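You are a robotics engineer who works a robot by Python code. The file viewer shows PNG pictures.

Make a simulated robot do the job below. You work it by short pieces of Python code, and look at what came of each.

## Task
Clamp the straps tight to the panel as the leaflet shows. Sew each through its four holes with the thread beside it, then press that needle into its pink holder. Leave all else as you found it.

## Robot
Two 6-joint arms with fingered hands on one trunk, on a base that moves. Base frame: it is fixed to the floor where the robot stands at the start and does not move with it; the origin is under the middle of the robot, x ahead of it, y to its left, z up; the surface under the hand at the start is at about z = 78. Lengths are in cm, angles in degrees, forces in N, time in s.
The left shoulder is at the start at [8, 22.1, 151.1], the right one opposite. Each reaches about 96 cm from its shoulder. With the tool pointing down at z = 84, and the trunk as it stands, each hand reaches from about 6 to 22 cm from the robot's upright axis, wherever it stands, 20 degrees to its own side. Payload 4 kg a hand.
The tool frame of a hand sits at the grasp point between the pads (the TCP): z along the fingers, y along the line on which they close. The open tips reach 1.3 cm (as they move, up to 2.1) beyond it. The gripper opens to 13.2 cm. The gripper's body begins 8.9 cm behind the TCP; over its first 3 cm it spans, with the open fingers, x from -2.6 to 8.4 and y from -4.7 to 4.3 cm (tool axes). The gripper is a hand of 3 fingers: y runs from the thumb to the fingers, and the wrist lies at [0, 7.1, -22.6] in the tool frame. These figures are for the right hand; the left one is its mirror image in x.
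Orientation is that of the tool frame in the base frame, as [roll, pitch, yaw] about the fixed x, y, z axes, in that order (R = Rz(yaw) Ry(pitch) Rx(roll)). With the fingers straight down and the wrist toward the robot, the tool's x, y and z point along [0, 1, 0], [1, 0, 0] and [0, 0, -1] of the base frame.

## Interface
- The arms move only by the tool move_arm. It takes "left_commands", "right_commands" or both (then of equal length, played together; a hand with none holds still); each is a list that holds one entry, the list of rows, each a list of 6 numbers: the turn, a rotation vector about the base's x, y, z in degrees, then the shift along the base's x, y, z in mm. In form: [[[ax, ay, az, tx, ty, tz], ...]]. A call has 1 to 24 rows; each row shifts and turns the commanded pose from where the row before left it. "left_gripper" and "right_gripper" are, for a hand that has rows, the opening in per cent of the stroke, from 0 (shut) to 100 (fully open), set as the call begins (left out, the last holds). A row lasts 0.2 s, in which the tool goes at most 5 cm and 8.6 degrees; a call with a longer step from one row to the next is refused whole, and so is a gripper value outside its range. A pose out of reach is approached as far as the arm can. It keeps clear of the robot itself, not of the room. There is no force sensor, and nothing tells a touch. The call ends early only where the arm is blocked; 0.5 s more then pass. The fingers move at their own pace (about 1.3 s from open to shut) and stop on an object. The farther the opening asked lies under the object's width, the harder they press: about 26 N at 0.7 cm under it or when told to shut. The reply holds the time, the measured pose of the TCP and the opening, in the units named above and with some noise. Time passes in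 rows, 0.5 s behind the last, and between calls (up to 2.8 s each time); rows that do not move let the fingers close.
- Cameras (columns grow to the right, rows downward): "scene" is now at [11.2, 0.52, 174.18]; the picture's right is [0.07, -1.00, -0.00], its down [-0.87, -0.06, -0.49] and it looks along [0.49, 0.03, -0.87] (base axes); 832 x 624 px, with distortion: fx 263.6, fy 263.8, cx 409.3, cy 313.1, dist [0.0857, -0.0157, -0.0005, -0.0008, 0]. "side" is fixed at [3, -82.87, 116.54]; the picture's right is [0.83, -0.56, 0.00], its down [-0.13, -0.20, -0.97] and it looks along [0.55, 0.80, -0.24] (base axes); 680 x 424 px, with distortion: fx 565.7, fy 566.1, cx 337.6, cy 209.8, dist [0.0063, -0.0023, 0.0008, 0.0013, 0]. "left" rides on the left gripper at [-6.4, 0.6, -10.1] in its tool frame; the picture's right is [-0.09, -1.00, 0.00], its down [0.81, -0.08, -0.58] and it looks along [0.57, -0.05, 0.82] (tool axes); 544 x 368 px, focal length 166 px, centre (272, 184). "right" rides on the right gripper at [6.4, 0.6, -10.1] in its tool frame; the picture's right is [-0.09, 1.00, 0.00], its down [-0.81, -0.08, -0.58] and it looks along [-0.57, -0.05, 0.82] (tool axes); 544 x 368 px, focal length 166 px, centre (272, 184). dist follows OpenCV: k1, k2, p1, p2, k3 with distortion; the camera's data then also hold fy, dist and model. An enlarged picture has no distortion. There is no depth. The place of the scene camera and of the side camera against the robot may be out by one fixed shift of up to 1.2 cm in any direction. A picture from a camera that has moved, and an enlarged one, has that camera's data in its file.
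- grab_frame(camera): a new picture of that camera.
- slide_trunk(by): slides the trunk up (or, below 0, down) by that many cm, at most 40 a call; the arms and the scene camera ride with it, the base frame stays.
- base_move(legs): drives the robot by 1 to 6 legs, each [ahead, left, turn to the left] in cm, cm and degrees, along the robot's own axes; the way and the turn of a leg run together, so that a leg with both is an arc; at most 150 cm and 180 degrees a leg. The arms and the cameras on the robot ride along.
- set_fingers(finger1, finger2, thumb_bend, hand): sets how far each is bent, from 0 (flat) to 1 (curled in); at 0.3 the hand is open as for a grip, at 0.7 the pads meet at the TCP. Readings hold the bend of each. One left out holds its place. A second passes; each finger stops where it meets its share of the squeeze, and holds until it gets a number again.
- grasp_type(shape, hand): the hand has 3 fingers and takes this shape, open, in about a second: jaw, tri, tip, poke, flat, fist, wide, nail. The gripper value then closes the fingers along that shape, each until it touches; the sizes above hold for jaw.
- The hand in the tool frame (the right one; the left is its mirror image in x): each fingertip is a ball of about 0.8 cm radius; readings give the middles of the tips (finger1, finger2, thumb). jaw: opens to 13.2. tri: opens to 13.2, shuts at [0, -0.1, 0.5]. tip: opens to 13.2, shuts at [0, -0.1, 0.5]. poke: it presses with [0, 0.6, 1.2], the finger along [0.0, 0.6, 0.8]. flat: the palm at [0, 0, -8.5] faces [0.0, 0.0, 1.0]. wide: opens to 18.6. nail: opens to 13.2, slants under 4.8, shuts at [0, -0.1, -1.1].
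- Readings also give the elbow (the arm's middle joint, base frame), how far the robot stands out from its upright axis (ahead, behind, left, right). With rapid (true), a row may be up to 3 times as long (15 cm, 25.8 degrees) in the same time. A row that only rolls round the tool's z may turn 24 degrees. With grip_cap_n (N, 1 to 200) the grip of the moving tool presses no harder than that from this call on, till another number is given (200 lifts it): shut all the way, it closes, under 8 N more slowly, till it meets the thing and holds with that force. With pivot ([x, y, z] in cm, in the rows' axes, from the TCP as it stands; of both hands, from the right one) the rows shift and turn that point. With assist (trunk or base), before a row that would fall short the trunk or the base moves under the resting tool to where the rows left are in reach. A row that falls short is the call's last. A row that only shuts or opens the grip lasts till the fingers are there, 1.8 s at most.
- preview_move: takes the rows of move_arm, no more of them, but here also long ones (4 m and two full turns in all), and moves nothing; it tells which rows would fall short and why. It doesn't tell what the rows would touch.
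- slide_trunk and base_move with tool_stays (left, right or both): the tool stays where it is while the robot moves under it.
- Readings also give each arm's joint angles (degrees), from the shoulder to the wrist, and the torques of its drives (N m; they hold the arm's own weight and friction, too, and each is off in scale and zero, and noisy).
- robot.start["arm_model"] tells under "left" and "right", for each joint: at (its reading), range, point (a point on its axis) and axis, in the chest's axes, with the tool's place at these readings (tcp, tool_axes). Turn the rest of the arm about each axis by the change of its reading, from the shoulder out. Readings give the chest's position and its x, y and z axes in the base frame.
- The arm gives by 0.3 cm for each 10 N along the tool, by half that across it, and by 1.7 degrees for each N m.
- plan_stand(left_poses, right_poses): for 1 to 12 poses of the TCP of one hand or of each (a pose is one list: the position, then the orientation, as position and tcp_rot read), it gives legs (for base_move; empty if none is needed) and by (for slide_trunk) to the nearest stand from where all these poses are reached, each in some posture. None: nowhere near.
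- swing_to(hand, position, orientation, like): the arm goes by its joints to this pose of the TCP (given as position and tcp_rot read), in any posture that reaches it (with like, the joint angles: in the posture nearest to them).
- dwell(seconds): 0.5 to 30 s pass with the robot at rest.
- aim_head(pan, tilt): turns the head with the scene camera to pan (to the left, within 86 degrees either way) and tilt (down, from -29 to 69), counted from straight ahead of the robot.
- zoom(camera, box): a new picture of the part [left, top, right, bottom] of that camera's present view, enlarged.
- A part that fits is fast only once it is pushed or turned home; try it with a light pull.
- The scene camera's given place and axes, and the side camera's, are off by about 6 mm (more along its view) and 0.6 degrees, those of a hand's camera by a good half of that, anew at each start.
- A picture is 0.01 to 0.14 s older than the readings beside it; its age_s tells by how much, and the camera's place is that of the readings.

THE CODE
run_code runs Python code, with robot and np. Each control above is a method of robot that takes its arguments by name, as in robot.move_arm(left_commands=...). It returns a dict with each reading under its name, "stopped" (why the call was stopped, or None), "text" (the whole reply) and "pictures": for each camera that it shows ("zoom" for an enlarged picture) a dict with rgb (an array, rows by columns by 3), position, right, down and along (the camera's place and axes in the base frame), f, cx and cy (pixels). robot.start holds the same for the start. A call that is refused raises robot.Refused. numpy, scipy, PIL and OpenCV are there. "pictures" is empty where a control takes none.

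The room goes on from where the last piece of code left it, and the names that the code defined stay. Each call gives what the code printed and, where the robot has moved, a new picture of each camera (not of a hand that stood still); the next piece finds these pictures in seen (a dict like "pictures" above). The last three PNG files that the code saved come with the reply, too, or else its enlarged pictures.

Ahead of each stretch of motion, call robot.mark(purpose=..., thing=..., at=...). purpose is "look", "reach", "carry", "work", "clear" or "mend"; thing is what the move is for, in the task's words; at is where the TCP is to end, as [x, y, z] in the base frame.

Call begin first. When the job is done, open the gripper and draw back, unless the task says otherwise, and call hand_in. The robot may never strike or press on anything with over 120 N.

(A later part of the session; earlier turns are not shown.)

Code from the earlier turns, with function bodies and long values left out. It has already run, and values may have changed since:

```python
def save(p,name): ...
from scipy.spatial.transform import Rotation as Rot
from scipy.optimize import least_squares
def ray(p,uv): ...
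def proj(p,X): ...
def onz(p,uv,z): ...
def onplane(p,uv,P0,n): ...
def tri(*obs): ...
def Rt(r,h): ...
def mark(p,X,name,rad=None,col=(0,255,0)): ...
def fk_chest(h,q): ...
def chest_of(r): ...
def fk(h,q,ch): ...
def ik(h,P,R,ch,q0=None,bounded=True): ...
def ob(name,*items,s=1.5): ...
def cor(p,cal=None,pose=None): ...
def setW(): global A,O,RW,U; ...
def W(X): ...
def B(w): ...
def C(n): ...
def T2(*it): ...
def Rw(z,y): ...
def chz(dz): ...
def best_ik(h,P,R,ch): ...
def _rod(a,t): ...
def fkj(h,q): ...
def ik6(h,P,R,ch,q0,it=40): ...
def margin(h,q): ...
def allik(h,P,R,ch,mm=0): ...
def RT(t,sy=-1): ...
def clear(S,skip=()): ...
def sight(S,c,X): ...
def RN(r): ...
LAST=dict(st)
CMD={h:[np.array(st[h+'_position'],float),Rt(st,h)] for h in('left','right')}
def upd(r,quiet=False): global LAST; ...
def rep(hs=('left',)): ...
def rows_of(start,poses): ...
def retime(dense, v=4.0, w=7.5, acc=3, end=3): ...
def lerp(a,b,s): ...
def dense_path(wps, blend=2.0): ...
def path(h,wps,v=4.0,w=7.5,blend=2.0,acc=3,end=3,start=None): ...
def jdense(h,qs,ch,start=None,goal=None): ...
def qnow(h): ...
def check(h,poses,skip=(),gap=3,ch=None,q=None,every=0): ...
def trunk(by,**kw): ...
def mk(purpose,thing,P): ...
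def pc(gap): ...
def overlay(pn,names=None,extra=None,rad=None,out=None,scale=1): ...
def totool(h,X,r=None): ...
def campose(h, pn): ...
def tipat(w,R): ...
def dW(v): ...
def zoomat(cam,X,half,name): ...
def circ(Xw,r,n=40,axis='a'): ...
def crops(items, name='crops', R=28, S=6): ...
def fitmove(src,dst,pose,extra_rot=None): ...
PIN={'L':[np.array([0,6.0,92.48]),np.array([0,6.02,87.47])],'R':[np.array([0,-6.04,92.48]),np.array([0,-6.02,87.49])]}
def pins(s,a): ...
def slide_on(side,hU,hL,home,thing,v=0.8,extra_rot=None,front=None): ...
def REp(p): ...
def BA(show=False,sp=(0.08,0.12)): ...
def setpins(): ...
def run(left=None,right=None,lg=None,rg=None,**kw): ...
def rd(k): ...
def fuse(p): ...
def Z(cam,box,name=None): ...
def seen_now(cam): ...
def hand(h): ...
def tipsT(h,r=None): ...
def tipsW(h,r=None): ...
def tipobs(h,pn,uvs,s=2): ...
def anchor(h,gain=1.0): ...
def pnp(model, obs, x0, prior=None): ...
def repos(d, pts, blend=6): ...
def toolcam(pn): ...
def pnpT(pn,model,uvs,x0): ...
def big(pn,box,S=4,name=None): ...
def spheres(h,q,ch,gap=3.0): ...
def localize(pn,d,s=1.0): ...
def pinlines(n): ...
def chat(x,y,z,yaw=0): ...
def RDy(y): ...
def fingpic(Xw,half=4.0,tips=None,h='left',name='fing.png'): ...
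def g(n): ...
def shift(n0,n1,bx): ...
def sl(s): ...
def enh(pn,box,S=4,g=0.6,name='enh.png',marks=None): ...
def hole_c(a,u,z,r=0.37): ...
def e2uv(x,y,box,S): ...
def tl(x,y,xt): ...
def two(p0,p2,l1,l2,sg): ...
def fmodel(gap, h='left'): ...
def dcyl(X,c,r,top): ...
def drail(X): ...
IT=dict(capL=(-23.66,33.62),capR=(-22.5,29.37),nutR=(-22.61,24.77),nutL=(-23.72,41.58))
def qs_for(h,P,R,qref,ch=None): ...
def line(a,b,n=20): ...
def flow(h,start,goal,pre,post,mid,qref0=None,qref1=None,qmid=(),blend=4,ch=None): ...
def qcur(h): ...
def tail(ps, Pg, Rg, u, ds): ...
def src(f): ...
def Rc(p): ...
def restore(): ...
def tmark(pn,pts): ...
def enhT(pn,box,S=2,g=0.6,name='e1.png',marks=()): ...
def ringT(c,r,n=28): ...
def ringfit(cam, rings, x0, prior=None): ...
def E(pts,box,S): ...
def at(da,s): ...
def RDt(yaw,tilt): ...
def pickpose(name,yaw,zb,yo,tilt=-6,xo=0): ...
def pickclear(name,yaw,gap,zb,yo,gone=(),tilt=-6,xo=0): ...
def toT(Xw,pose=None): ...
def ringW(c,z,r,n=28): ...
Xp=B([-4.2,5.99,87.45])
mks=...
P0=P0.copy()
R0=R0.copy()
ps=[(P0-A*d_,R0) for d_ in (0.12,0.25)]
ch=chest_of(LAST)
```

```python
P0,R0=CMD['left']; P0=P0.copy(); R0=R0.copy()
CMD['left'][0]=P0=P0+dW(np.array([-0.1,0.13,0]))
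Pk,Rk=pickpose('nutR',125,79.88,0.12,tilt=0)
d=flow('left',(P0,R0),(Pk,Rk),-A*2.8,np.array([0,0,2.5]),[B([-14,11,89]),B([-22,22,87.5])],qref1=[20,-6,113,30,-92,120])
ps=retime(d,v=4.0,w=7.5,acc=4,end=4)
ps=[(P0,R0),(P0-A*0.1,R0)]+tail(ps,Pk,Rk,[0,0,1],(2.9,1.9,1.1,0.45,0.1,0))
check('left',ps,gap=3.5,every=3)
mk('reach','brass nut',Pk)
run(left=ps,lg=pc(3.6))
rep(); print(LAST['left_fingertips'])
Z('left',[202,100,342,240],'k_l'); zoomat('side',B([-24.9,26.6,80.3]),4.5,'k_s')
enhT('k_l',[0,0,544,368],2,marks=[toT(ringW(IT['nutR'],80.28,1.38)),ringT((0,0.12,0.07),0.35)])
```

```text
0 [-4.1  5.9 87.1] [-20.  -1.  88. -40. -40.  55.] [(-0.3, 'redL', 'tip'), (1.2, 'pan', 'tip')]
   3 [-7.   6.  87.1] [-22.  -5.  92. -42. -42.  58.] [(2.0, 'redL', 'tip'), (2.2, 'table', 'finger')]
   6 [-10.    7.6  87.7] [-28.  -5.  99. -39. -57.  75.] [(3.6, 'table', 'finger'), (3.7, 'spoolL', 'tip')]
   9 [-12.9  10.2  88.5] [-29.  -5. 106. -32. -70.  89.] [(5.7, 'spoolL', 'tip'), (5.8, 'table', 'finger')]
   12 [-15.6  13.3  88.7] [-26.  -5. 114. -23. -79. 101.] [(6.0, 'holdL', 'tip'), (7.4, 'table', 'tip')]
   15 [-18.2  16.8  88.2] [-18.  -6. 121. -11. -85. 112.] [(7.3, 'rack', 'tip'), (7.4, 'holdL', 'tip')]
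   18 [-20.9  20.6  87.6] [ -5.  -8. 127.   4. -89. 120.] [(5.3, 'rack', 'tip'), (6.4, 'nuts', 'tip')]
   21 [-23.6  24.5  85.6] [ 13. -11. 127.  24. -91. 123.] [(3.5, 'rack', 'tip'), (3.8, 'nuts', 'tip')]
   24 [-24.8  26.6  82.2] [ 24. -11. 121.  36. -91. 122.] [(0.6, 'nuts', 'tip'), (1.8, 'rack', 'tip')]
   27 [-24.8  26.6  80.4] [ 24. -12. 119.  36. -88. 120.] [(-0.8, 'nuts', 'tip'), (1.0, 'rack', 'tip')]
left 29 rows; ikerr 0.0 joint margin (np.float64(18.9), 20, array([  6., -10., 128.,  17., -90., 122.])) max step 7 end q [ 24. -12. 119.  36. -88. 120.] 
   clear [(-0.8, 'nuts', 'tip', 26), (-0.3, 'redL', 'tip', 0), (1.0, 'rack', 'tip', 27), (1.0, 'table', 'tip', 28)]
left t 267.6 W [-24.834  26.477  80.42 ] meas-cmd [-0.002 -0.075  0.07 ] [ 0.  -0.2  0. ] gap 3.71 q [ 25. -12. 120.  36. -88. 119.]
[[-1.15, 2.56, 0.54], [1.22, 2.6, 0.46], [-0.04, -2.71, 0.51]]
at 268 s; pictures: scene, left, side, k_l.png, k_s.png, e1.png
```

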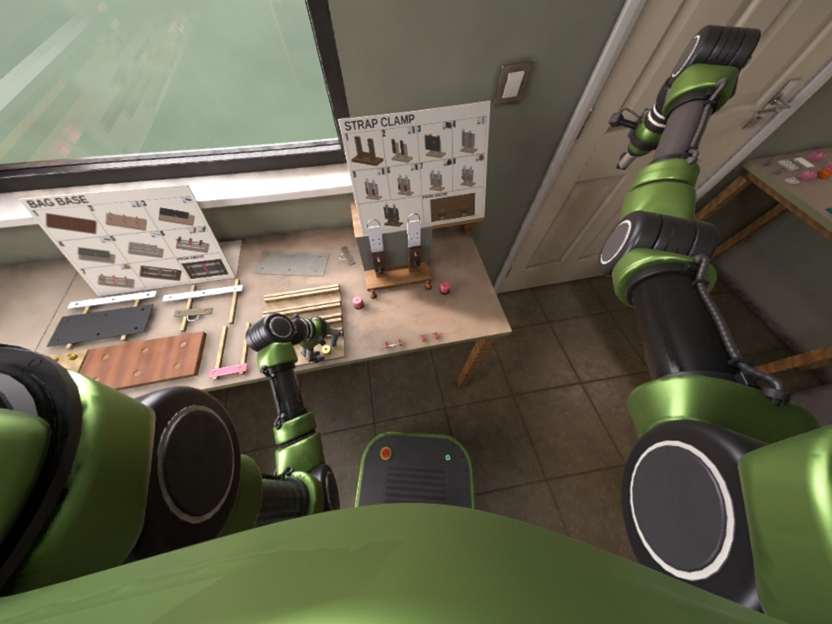

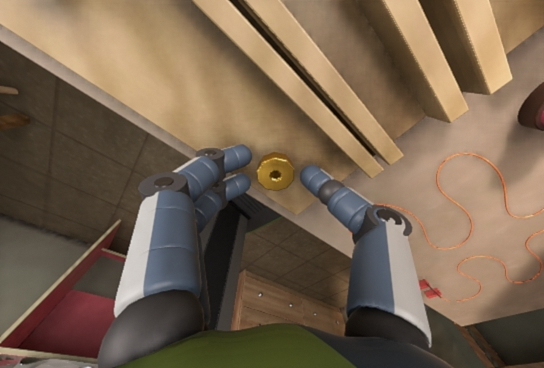

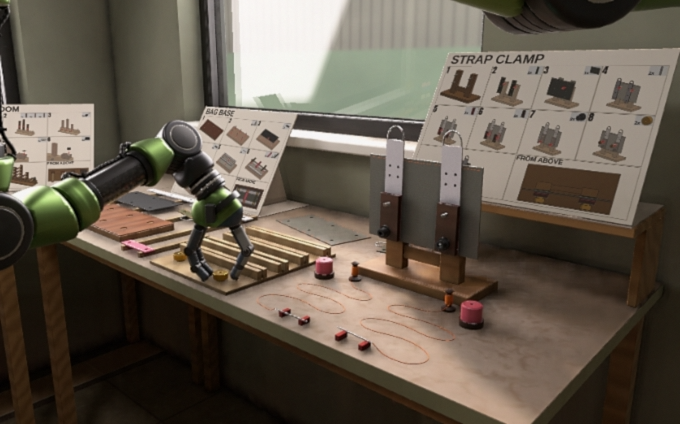

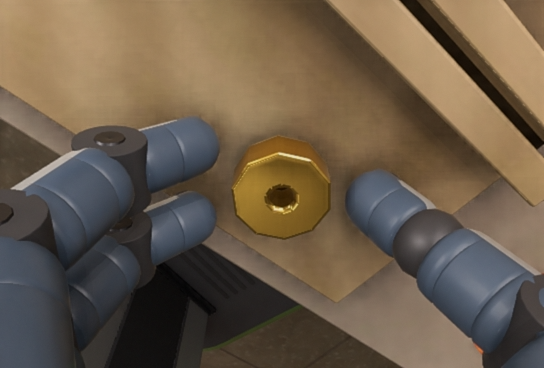

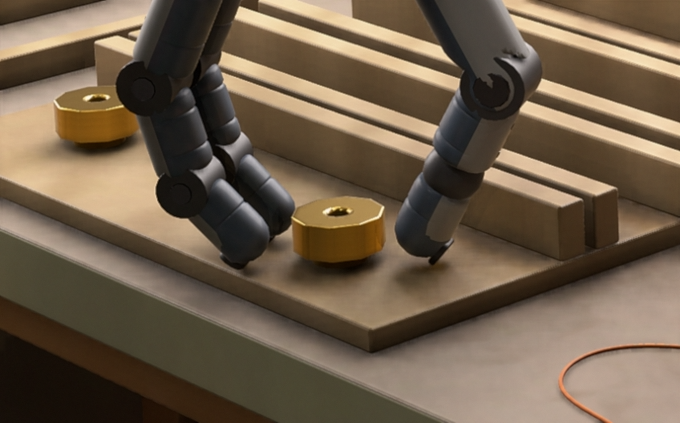

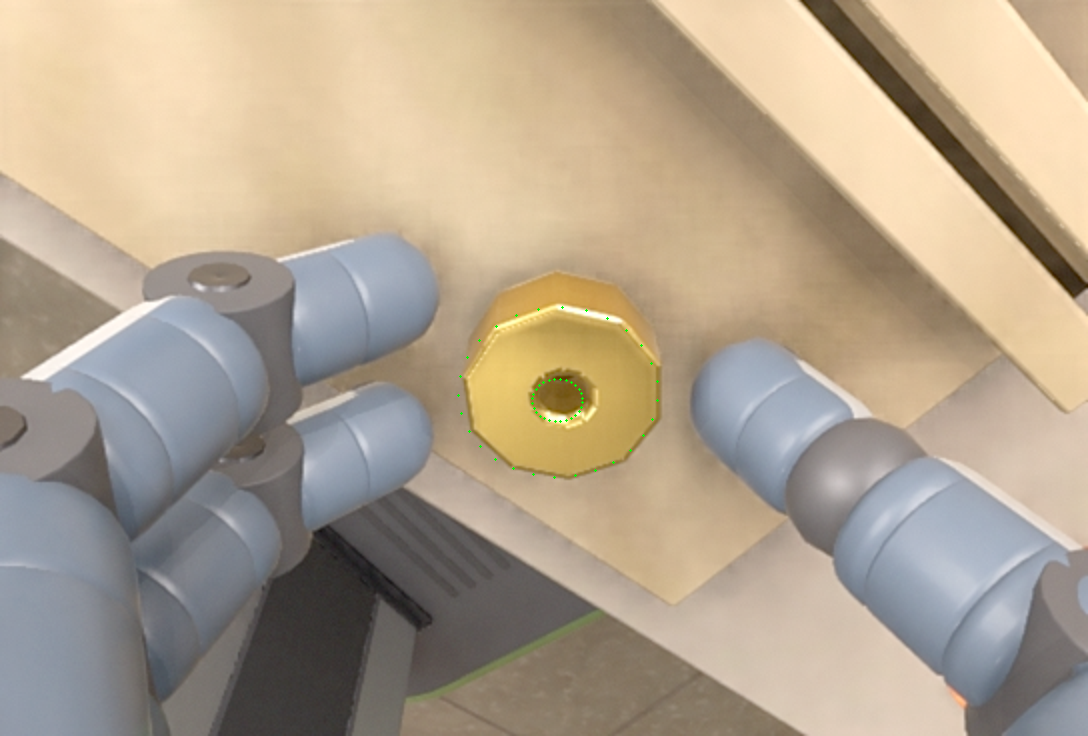

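```python
P0,R0=CMD['left']; P0=P0.copy(); R0=R0.copy()
P1=P0+[0,0,-0.12]
run(left=[(P1,R0)]*2,lg=0,grip_cap_n=12)
rep(); print(LAST['left_fingertips'])
Z('left',[222,115,322,215],'k_l'); zoomat('side',B([-24.9,26.6,80.3]),4.5,'k_s')
enhT('k_l',[150,80,420,320],4,g=0.7,marks=[ringT((0,0.12,0.0),0.35),ringT((0,0.12,0.0),1.38),ringT((0,0.12,1.05),1.38)])
```

```text
left t 268.5 W [-24.785  26.465  80.39 ] meas-cmd [ 0.046 -0.087  0.16 ] [ 0.1 -0.3  0. ] gap 2.03 q [ 25. -12. 119.  36. -88. 119.]
[[-1.22, 1.79, 0.55], [1.19, 1.76, 0.56], [-0.08, -1.96, 0.39]]
at 268 s; pictures: scene, left, side, k_l.png, k_s.png, e1.png
```

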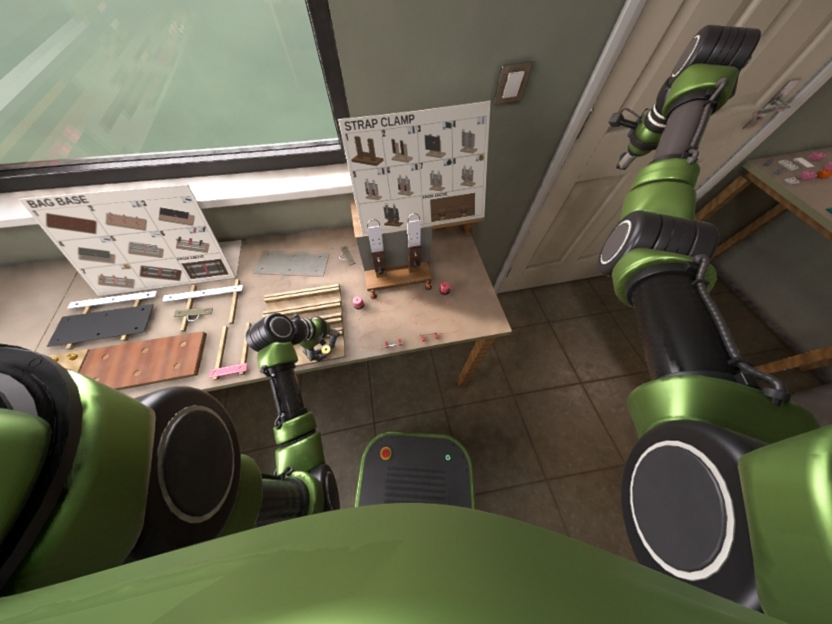

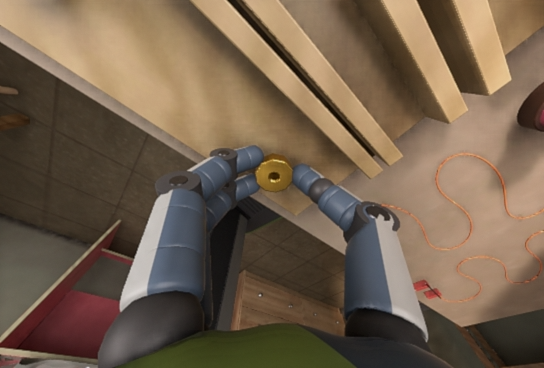

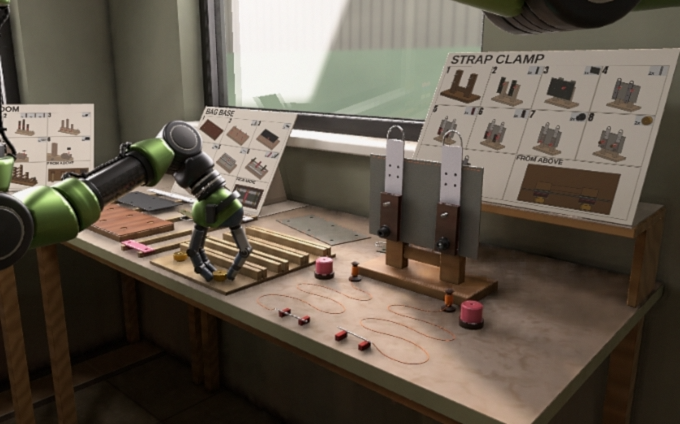

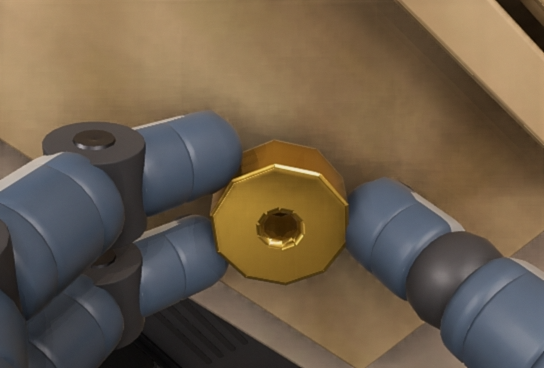

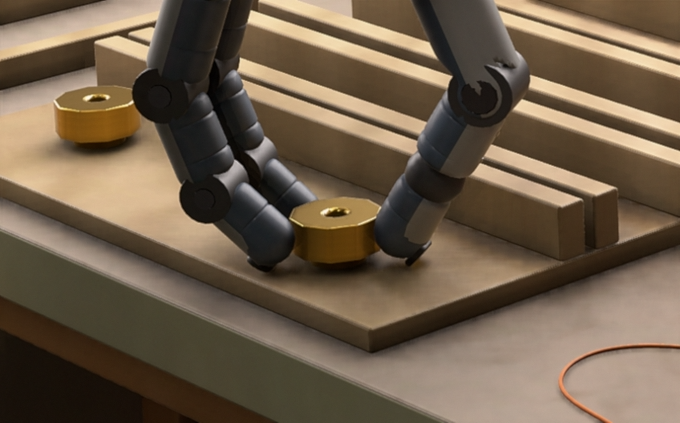

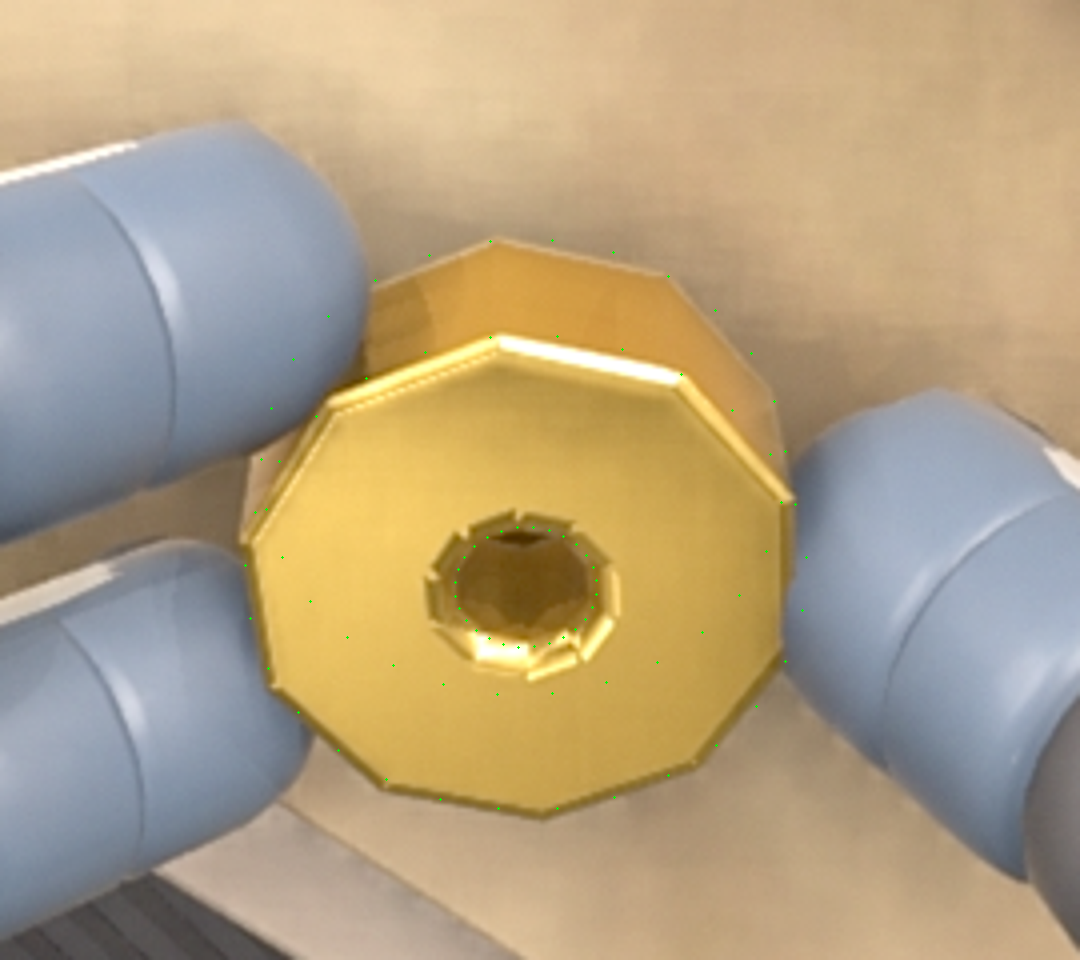

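```python
P1,R0=CMD['left']; P1=P1.copy(); R0=R0.copy()
nT=np.array([0.02,0.14,1.57])
Ri=RN(25); Pi=B([-3.52-0.8,PIN['L'][0][1],PIN['L'][0][2]])-Ri@nT
d=flow('left',(P1,R0),(Pi,Ri),np.array([0,0,2.5]),-A*2.0,[B([-21,21,88.5]),B([-13,9,92.5])],qref1=[-11,-5,101,30,-24,40])
ps=retime(d,v=4.0,w=7.5,acc=4,end=4)
ps=tail(ps,Pi,Ri,-A,(1.2,0.5,0.12,0))
check('left',ps,gap=2,every=3)
mk('carry','brass nut',Pi)
run(left=ps)
rep(); print(LAST['left_fingertips'])
Xp=B([-4.2,5.99,92.48])
zoomat('side',Xp,4.5,'k_s'); zoomat('scene',Xp,4.5,'k_h'); Z('left',[222,115,322,215],'k_l')
Pm,Rm=hand('left'); print('face by measured pose',W(Pm+Rm@nT))
def nutmarks(s,a): return [hole_c(a-1.55,*PIN[s][0][-2:],r=1.38),hole_c(a-1.55,*PIN[s][0][-2:],r=0.35),hole_c(a-0.5,*PIN[s][0][-2:],r=1.38),hole_c(a,*PIN[s][0][-2:],r=0.8),hole_c(-3.52,*PIN[s][0][-2:],r=0.2)]
enh('k_s',[240,130,440,300],5,name='e2.png',marks=nutmarks('L',-4.32),g=0.6)
enh('k_h',[340,240,490,390],6,name='e3.png',marks=nutmarks('L',-4.32),g=0.6)
enhT('k_l',[150,80,420,320],4,g=0.6,marks=[ringT((0.02,0.14,0.02),0.35),ringT((0.02,0.14,0.02),1.38),ringT((0.02,0.14,1.07),1.38)])
```

```text
0 [-24.8  26.6  81.2] [ 24. -11. 120.  36. -89. 120.] [(-0.4, 'nuts', 'tip'), (1.7, 'rack', 'tip')]
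   3 [-23.4  24.5  85.6] [ 19. -13. 128.  34. -87. 116.] [(3.7, 'nuts', 'tip'), (3.9, 'rack', 'tip')]
   6 [-20.5  20.2  88.6] [  7. -17. 132.  28. -75. 105.] [(6.1, 'rack', 'tip'), (6.6, 'nuts', 'tip')]
   9 [-17.3  15.4  90.4] [ -5. -18. 129.  20. -59.  94.] [(8.6, 'rack', 'tip'), (9.4, 'holdL', 'tip')]
   12 [-14.   10.6  91.9] [-13. -17. 123.  14. -44.  81.] [(9.2, 'redL', 'tip'), (9.4, 'holdL', 'tip')]
   15 [-9.7  6.6 92.5] [-15. -12. 110.  17. -27.  59.] [(4.7, 'redL', 'tip'), (6.6, 'pan', 'tip')]
   18 [-6.4  5.8 92.4] [-13.  -8. 103.  27. -23.  42.] [(1.6, 'redL', 'tip'), (3.5, 'pan', 'tip')]
left 21 rows; ikerr 0.0 joint margin (np.float64(15.2), 6, array([  7., -17., 132.,  28., -75., 105.])) max step 10 end q [-12.  -7. 102.  28. -23.  41.] 
   clear [(-0.4, 'nuts', 'tip', 0), (1.1, 'redL', 'tip', 20), (1.7, 'rack', 'tip', 0), (1.9, 'table', 'tip', 0)]
left t 273.1 W [-5.825  5.84  92.27 ] meas-cmd [ 0.065 -0.008 -0.169] [-0.   0.1 -0.3] gap 1.94 q [-12.  -8. 103.  29. -24.  40.]
[[-1.25, 1.61, 0.52], [1.19, 1.67, 0.56], [-0.02, -1.68, 0.35]]
face by measured pose [-4.373  5.958 92.3  ]
at 273 s; pictures: scene, left, side, e2.png, e3.png, e1.png
```

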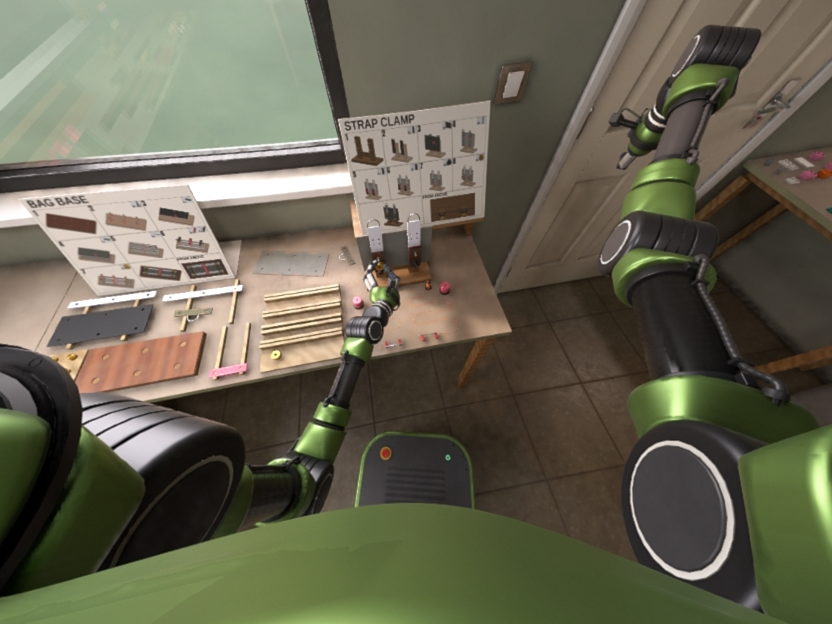

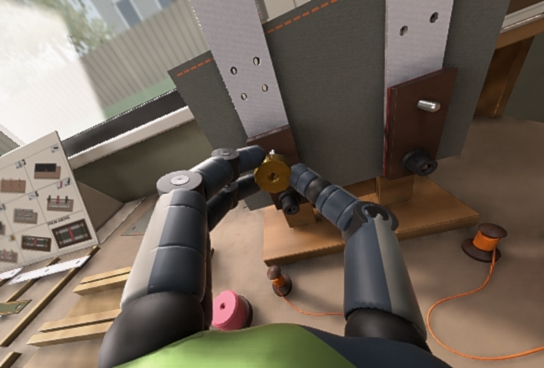

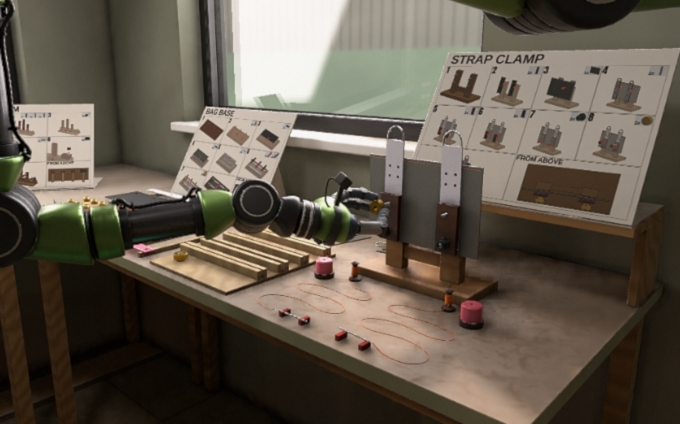

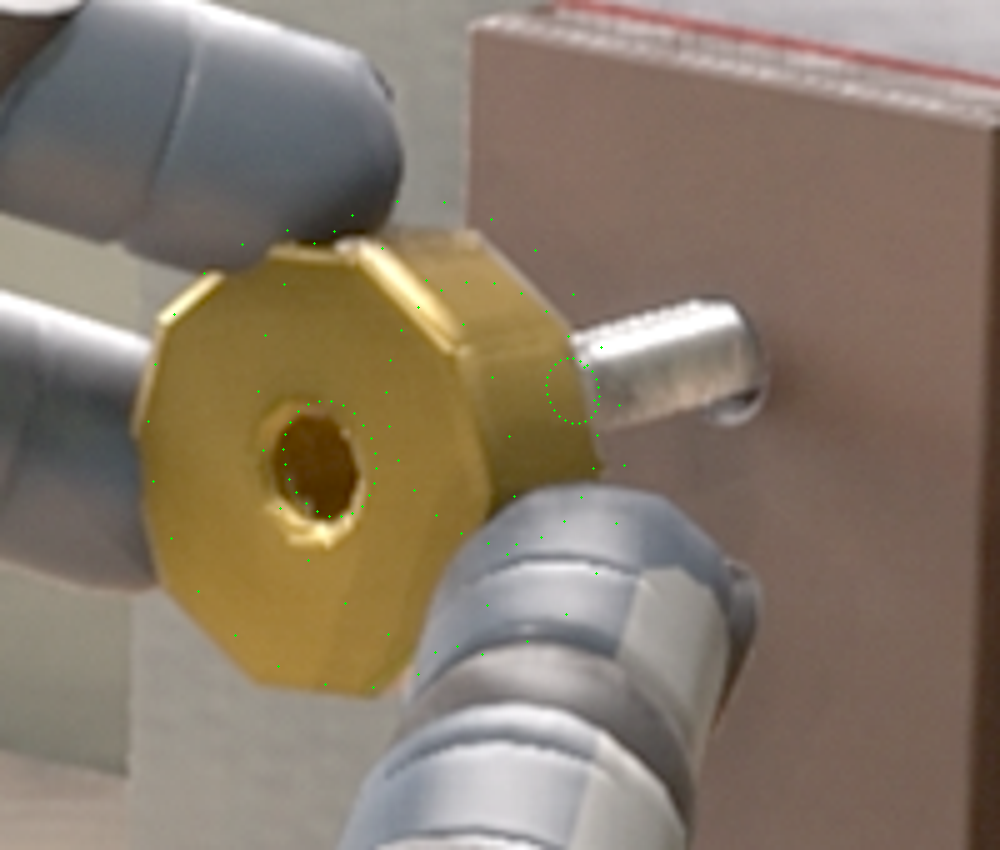

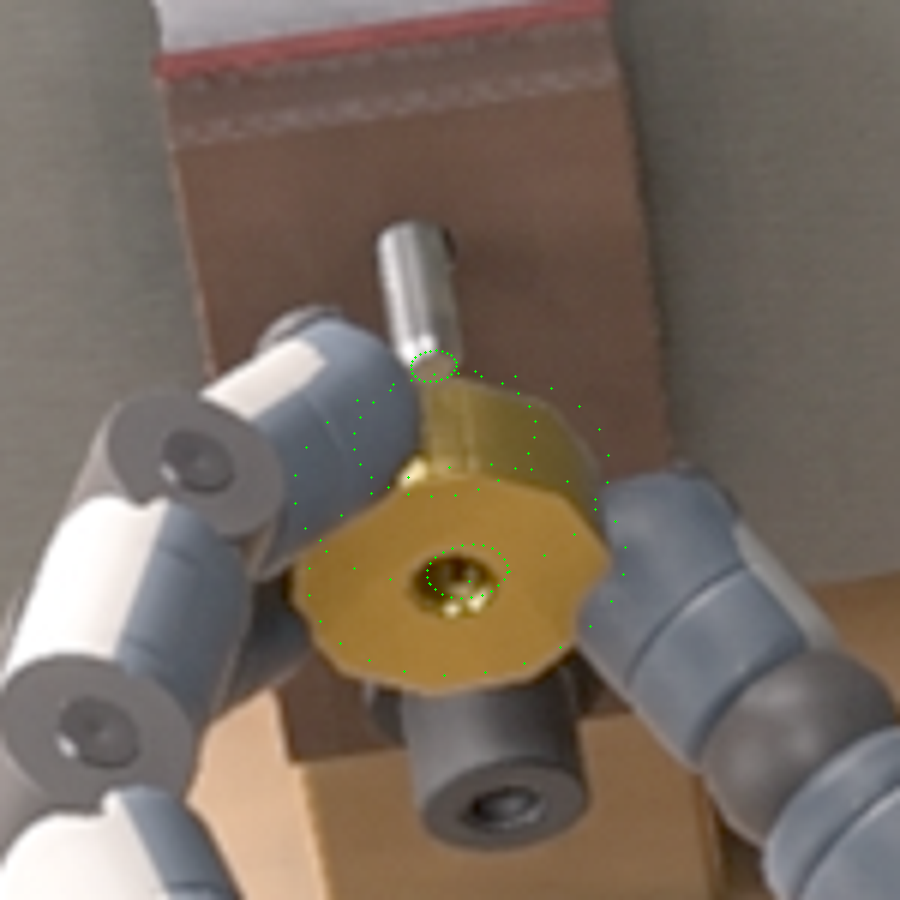

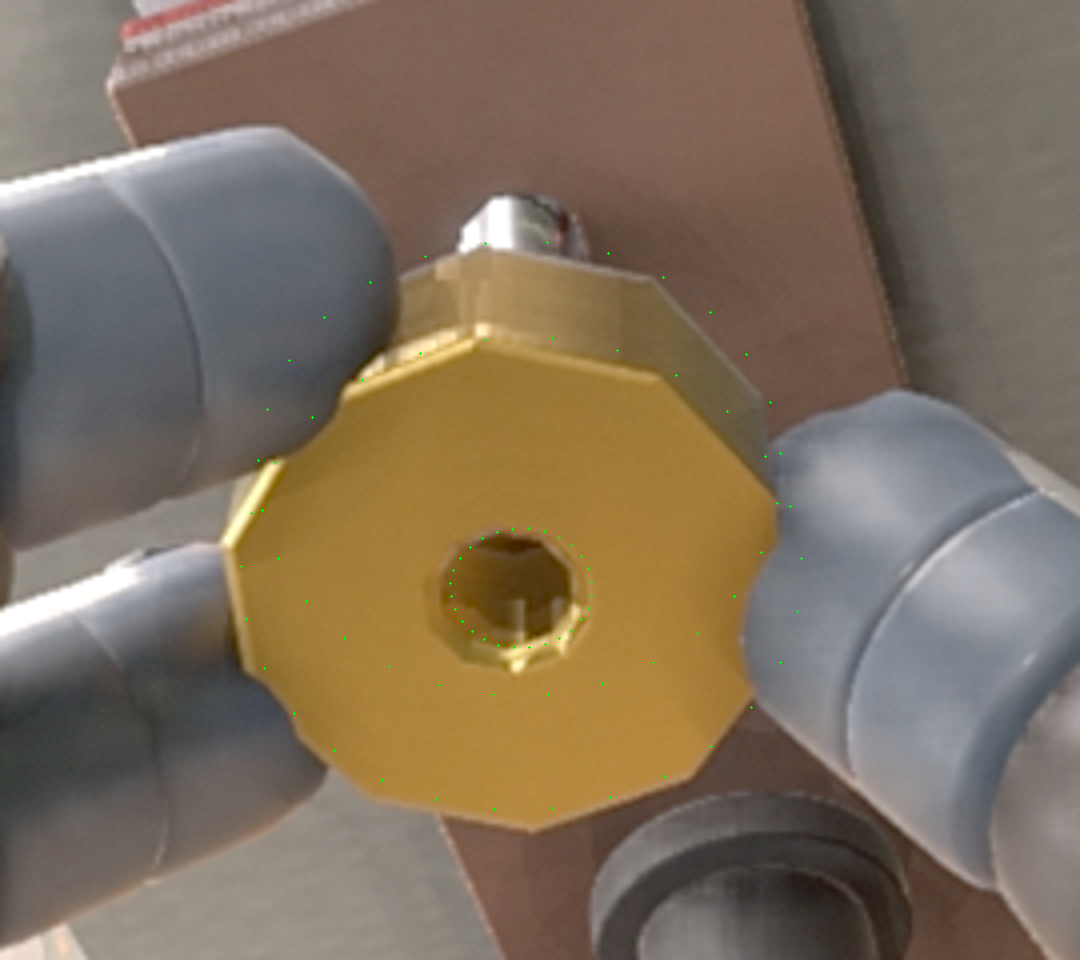

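```python
def nutfit(cam,top,bot,x0,dims=None,prior=None):
    # top/bot: {k:uv}; vertex k at angle phi+36k ; tool frame
    def res(x):
        Rn,Tn=dims if dims else x[6:8]
        R=Rot.from_rotvec(np.radians([x[3],x[4],0])).as_matrix(); o=[]
        for dd,dz in ((top,0),(bot,Tn)):
            for k,uv in dd.items():
                t=np.radians(x[5]+36*k); o+=list(proj(cam,x[:3]+R@np.array([Rn*np.cos(t),Rn*np.sin(t),dz]))-uv)
        if prior: o+=[(x[k]-m)/s for k,(m,s) in prior.items()]
        return np.array(o)
    s=least_squares(res,np.array(x0,float)); print(np.round(s.x,3),'res',np.abs(s.fun).max().round(2))
    return s.x[:3],Rot.from_rotvec(np.radians([s.x[3],s.x[4],0])).as_matrix()[:,2]
def ED(d_,box,S): return {k:np.array(e2uv(*v,box,S)) for k,v in d_.items()}
tc=toolcam('k_l'); bx=[150,80]
t0=ED({0:(500,336),1:(684,373),2:(795,498),3:(783,655),4:(695,768),5:(543,820),6:(385,787),7:(272,690),8:(242,543),9:(328,403)},bx,4); b0=ED({0:(497,238),1:(668,273),2:(773,393)},bx,4)
nutfit(tc,t0,b0,[0,0.14,0.05,0,0,175,1.39,1.05],prior={2:(0.05,0.01)})
t1=ED({0:(483,326),1:(660,372),2:(778,497),4:(692,777),5:(533,830),6:(378,800),8:(222,547)},bx,4); b1=ED({0:(487,248),1:(655,279),2:(765,405)},bx,4)
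c0,ax=nutfit(tc,t1,b1,[0,0.14,0.05,0,0,175],dims=(1.405,1.05))
nT=c0+1.55*ax; print(nT,'W top',W(Pm+Rm@c0),'W face',W(Pm+Rm@nT),RW.T@Rm@ax)
print(T2(('k_s',e2uv(315+1,470,[240,130],5)),('k_h',e2uv(455+1,583,[340,240],6))))
```

```text
[  0.072   0.127   0.05    0.129   0.904 169.698   1.406   1.136] res 2.82
[ -0.001   0.202  -0.094   1.8     3.071 168.423] res 1.5
[0.082 0.154 1.453] W top [-6.036  6.014 92.35 ] W face [-4.49   5.997 92.25 ] [ 0.998 -0.011 -0.064]
(array([-5.887,  6.091, 92.391]), array([0.013, 0.013]))
at 273 s; pictures: none, as the robot has not moved
```

```python
P0,R0=CMD['left']; P0=P0.copy(); R0=R0.copy()
P1=P0+dW(np.array([0,-0.08,0.16]))
ps=[(P1+A*d_,R0) for d_ in (0.2,0.5,0.75,1.0,1.25)]
mk('carry','brass nut',ps[-1][0])
run(left=ps)
rep(); print(LAST['left_fingertips'],LAST['left_joint torques'])
zoomat('side',Xp,4.5,'k_s'); zoomat('scene',Xp,4.5,'k_h'); Z('left',[222,115,322,215],'k_l')
enh('k_s',[240,130,440,300],5,name='e2.png',marks=nutmarks('L',-3.09),g=0.6)
enh('k_h',[340,240,490,390],6,name='e3.png',marks=nutmarks('L',-3.09),g=0.6)
enhT('k_l',[150,80,420,320],4,g=0.6,marks=[ringT((0.02,0.14,0.02),0.35),ringT((0.02,0.14,0.02),1.38),ringT((0.02,0.14,1.07),1.38)])
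```

```text
left t 274.4 W [-4.726  5.787 92.53 ] meas-cmd [-0.086  0.018 -0.069] [ 0.   0.1 -0.5] gap 1.94 q [-12.  -7. 102.  30. -24.  39.]
[[-1.25, 1.61, 0.52], [1.19, 1.67, 0.56], [-0.02, -1.68, 0.35]] [5.03, 7.08, 0.88, 9.41, -0.1, 0.94, -0.36]
at 274 s; pictures: scene, left, side, e2.png, e3.png, e1.png
```

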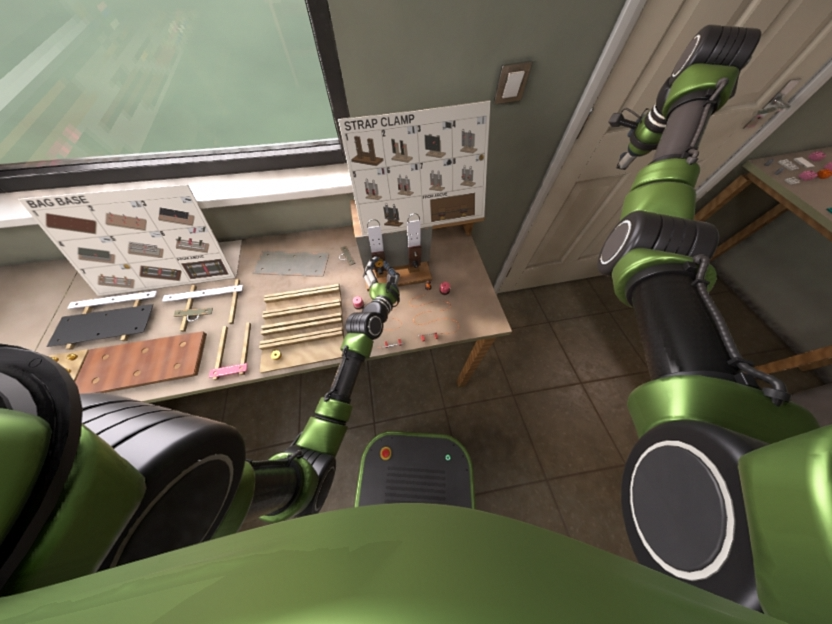

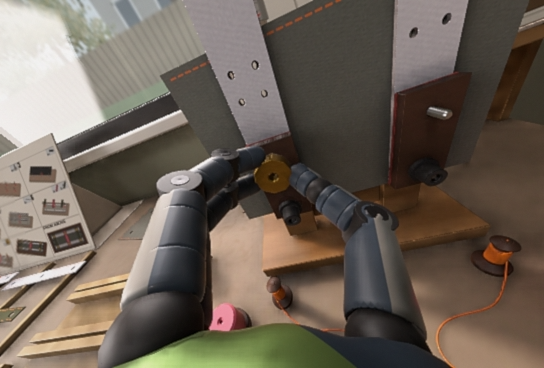

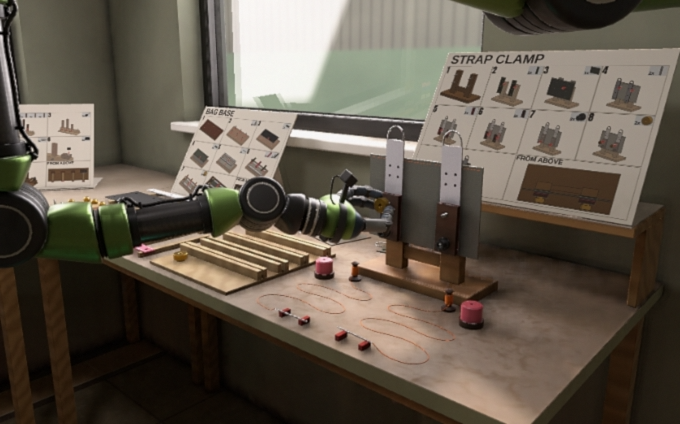

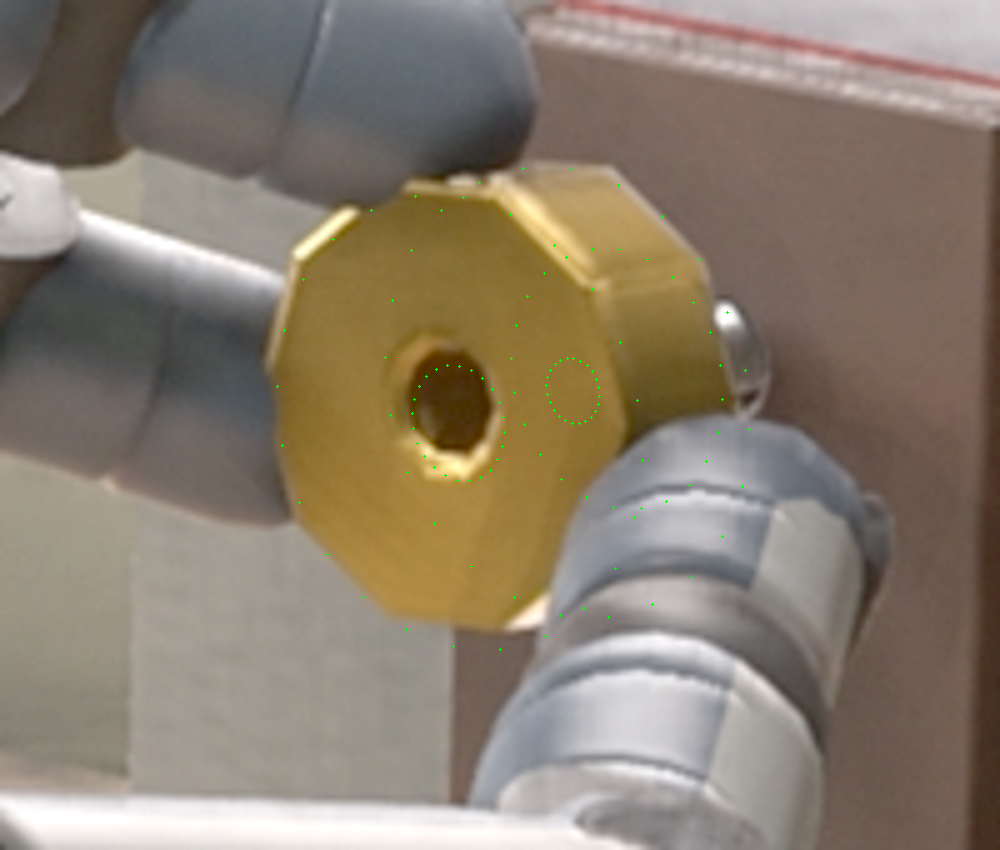

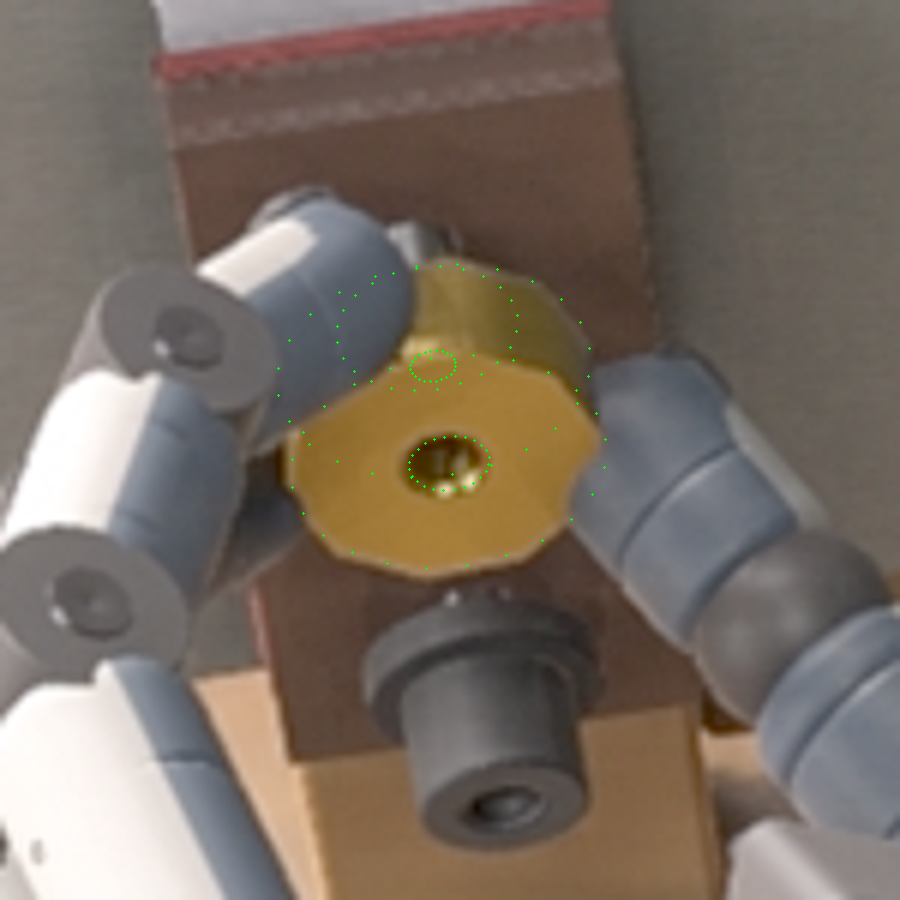

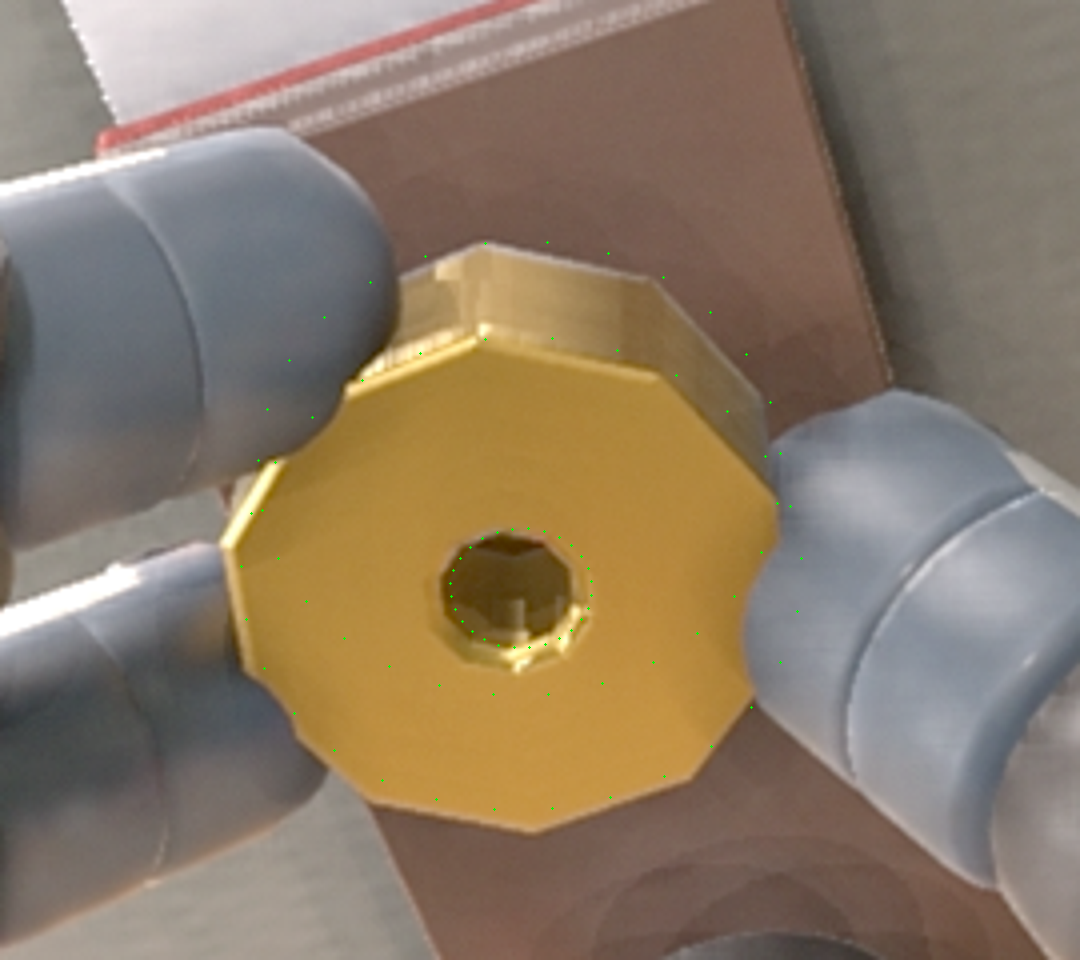

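```python
P0,R0=CMD['left']; P0=P0.copy(); R0=R0.copy()
P1=P0+dW(np.array([0,-0.03,-0.06]))
ps=[(P1+A*d_,R0) for d_ in (0.2,0.4,0.6)]
mk('carry','brass nut',ps[-1][0])
run(left=ps)
rep(); print(LAST['left_fingertips'],LAST['left_joint torques'])
def nutlook(s,a,hand_=True):
    Xp=B([-4.2,PIN[s][0][1],92.48])
    zoomat('side',Xp,4.5,'k_s'); zoomat('scene',Xp,4.5,'k_h'); Z('left',[222,115,322,215],'k_l')
    enh('k_s',[260,120,460,290],5,name='e2.png',marks=nutmarks(s,a),g=0.6)
    enh('k_h',[340,230,490,380],6,name='e3.png',marks=nutmarks(s,a),g=0.6)
    enhT('k_l',[150,80,420,320],4,g=0.6,marks=[ringT((0.02,0.14,0.02),0.35),ringT((0.02,0.14,0.02),1.38),ringT((0.02,0.14,1.07),1.38)])
nutlook('L',-2.55)
```

```text
left t 275.3 W [-4.068  5.739 92.53 ] meas-cmd [-0.028  0.    -0.009] [ 0.   0.1 -0.4] gap 1.94 q [-11.  -6. 101.  31. -24.  38.]
[[-1.25, 1.61, 0.52], [1.19, 1.67, 0.56], [-0.02, -1.68, 0.35]] [4.84, 7.07, 0.52, 9.03, -0.08, 0.84, -0.31]
at 275 s; pictures: scene, left, side, e2.png, e3.png, e1.png
```

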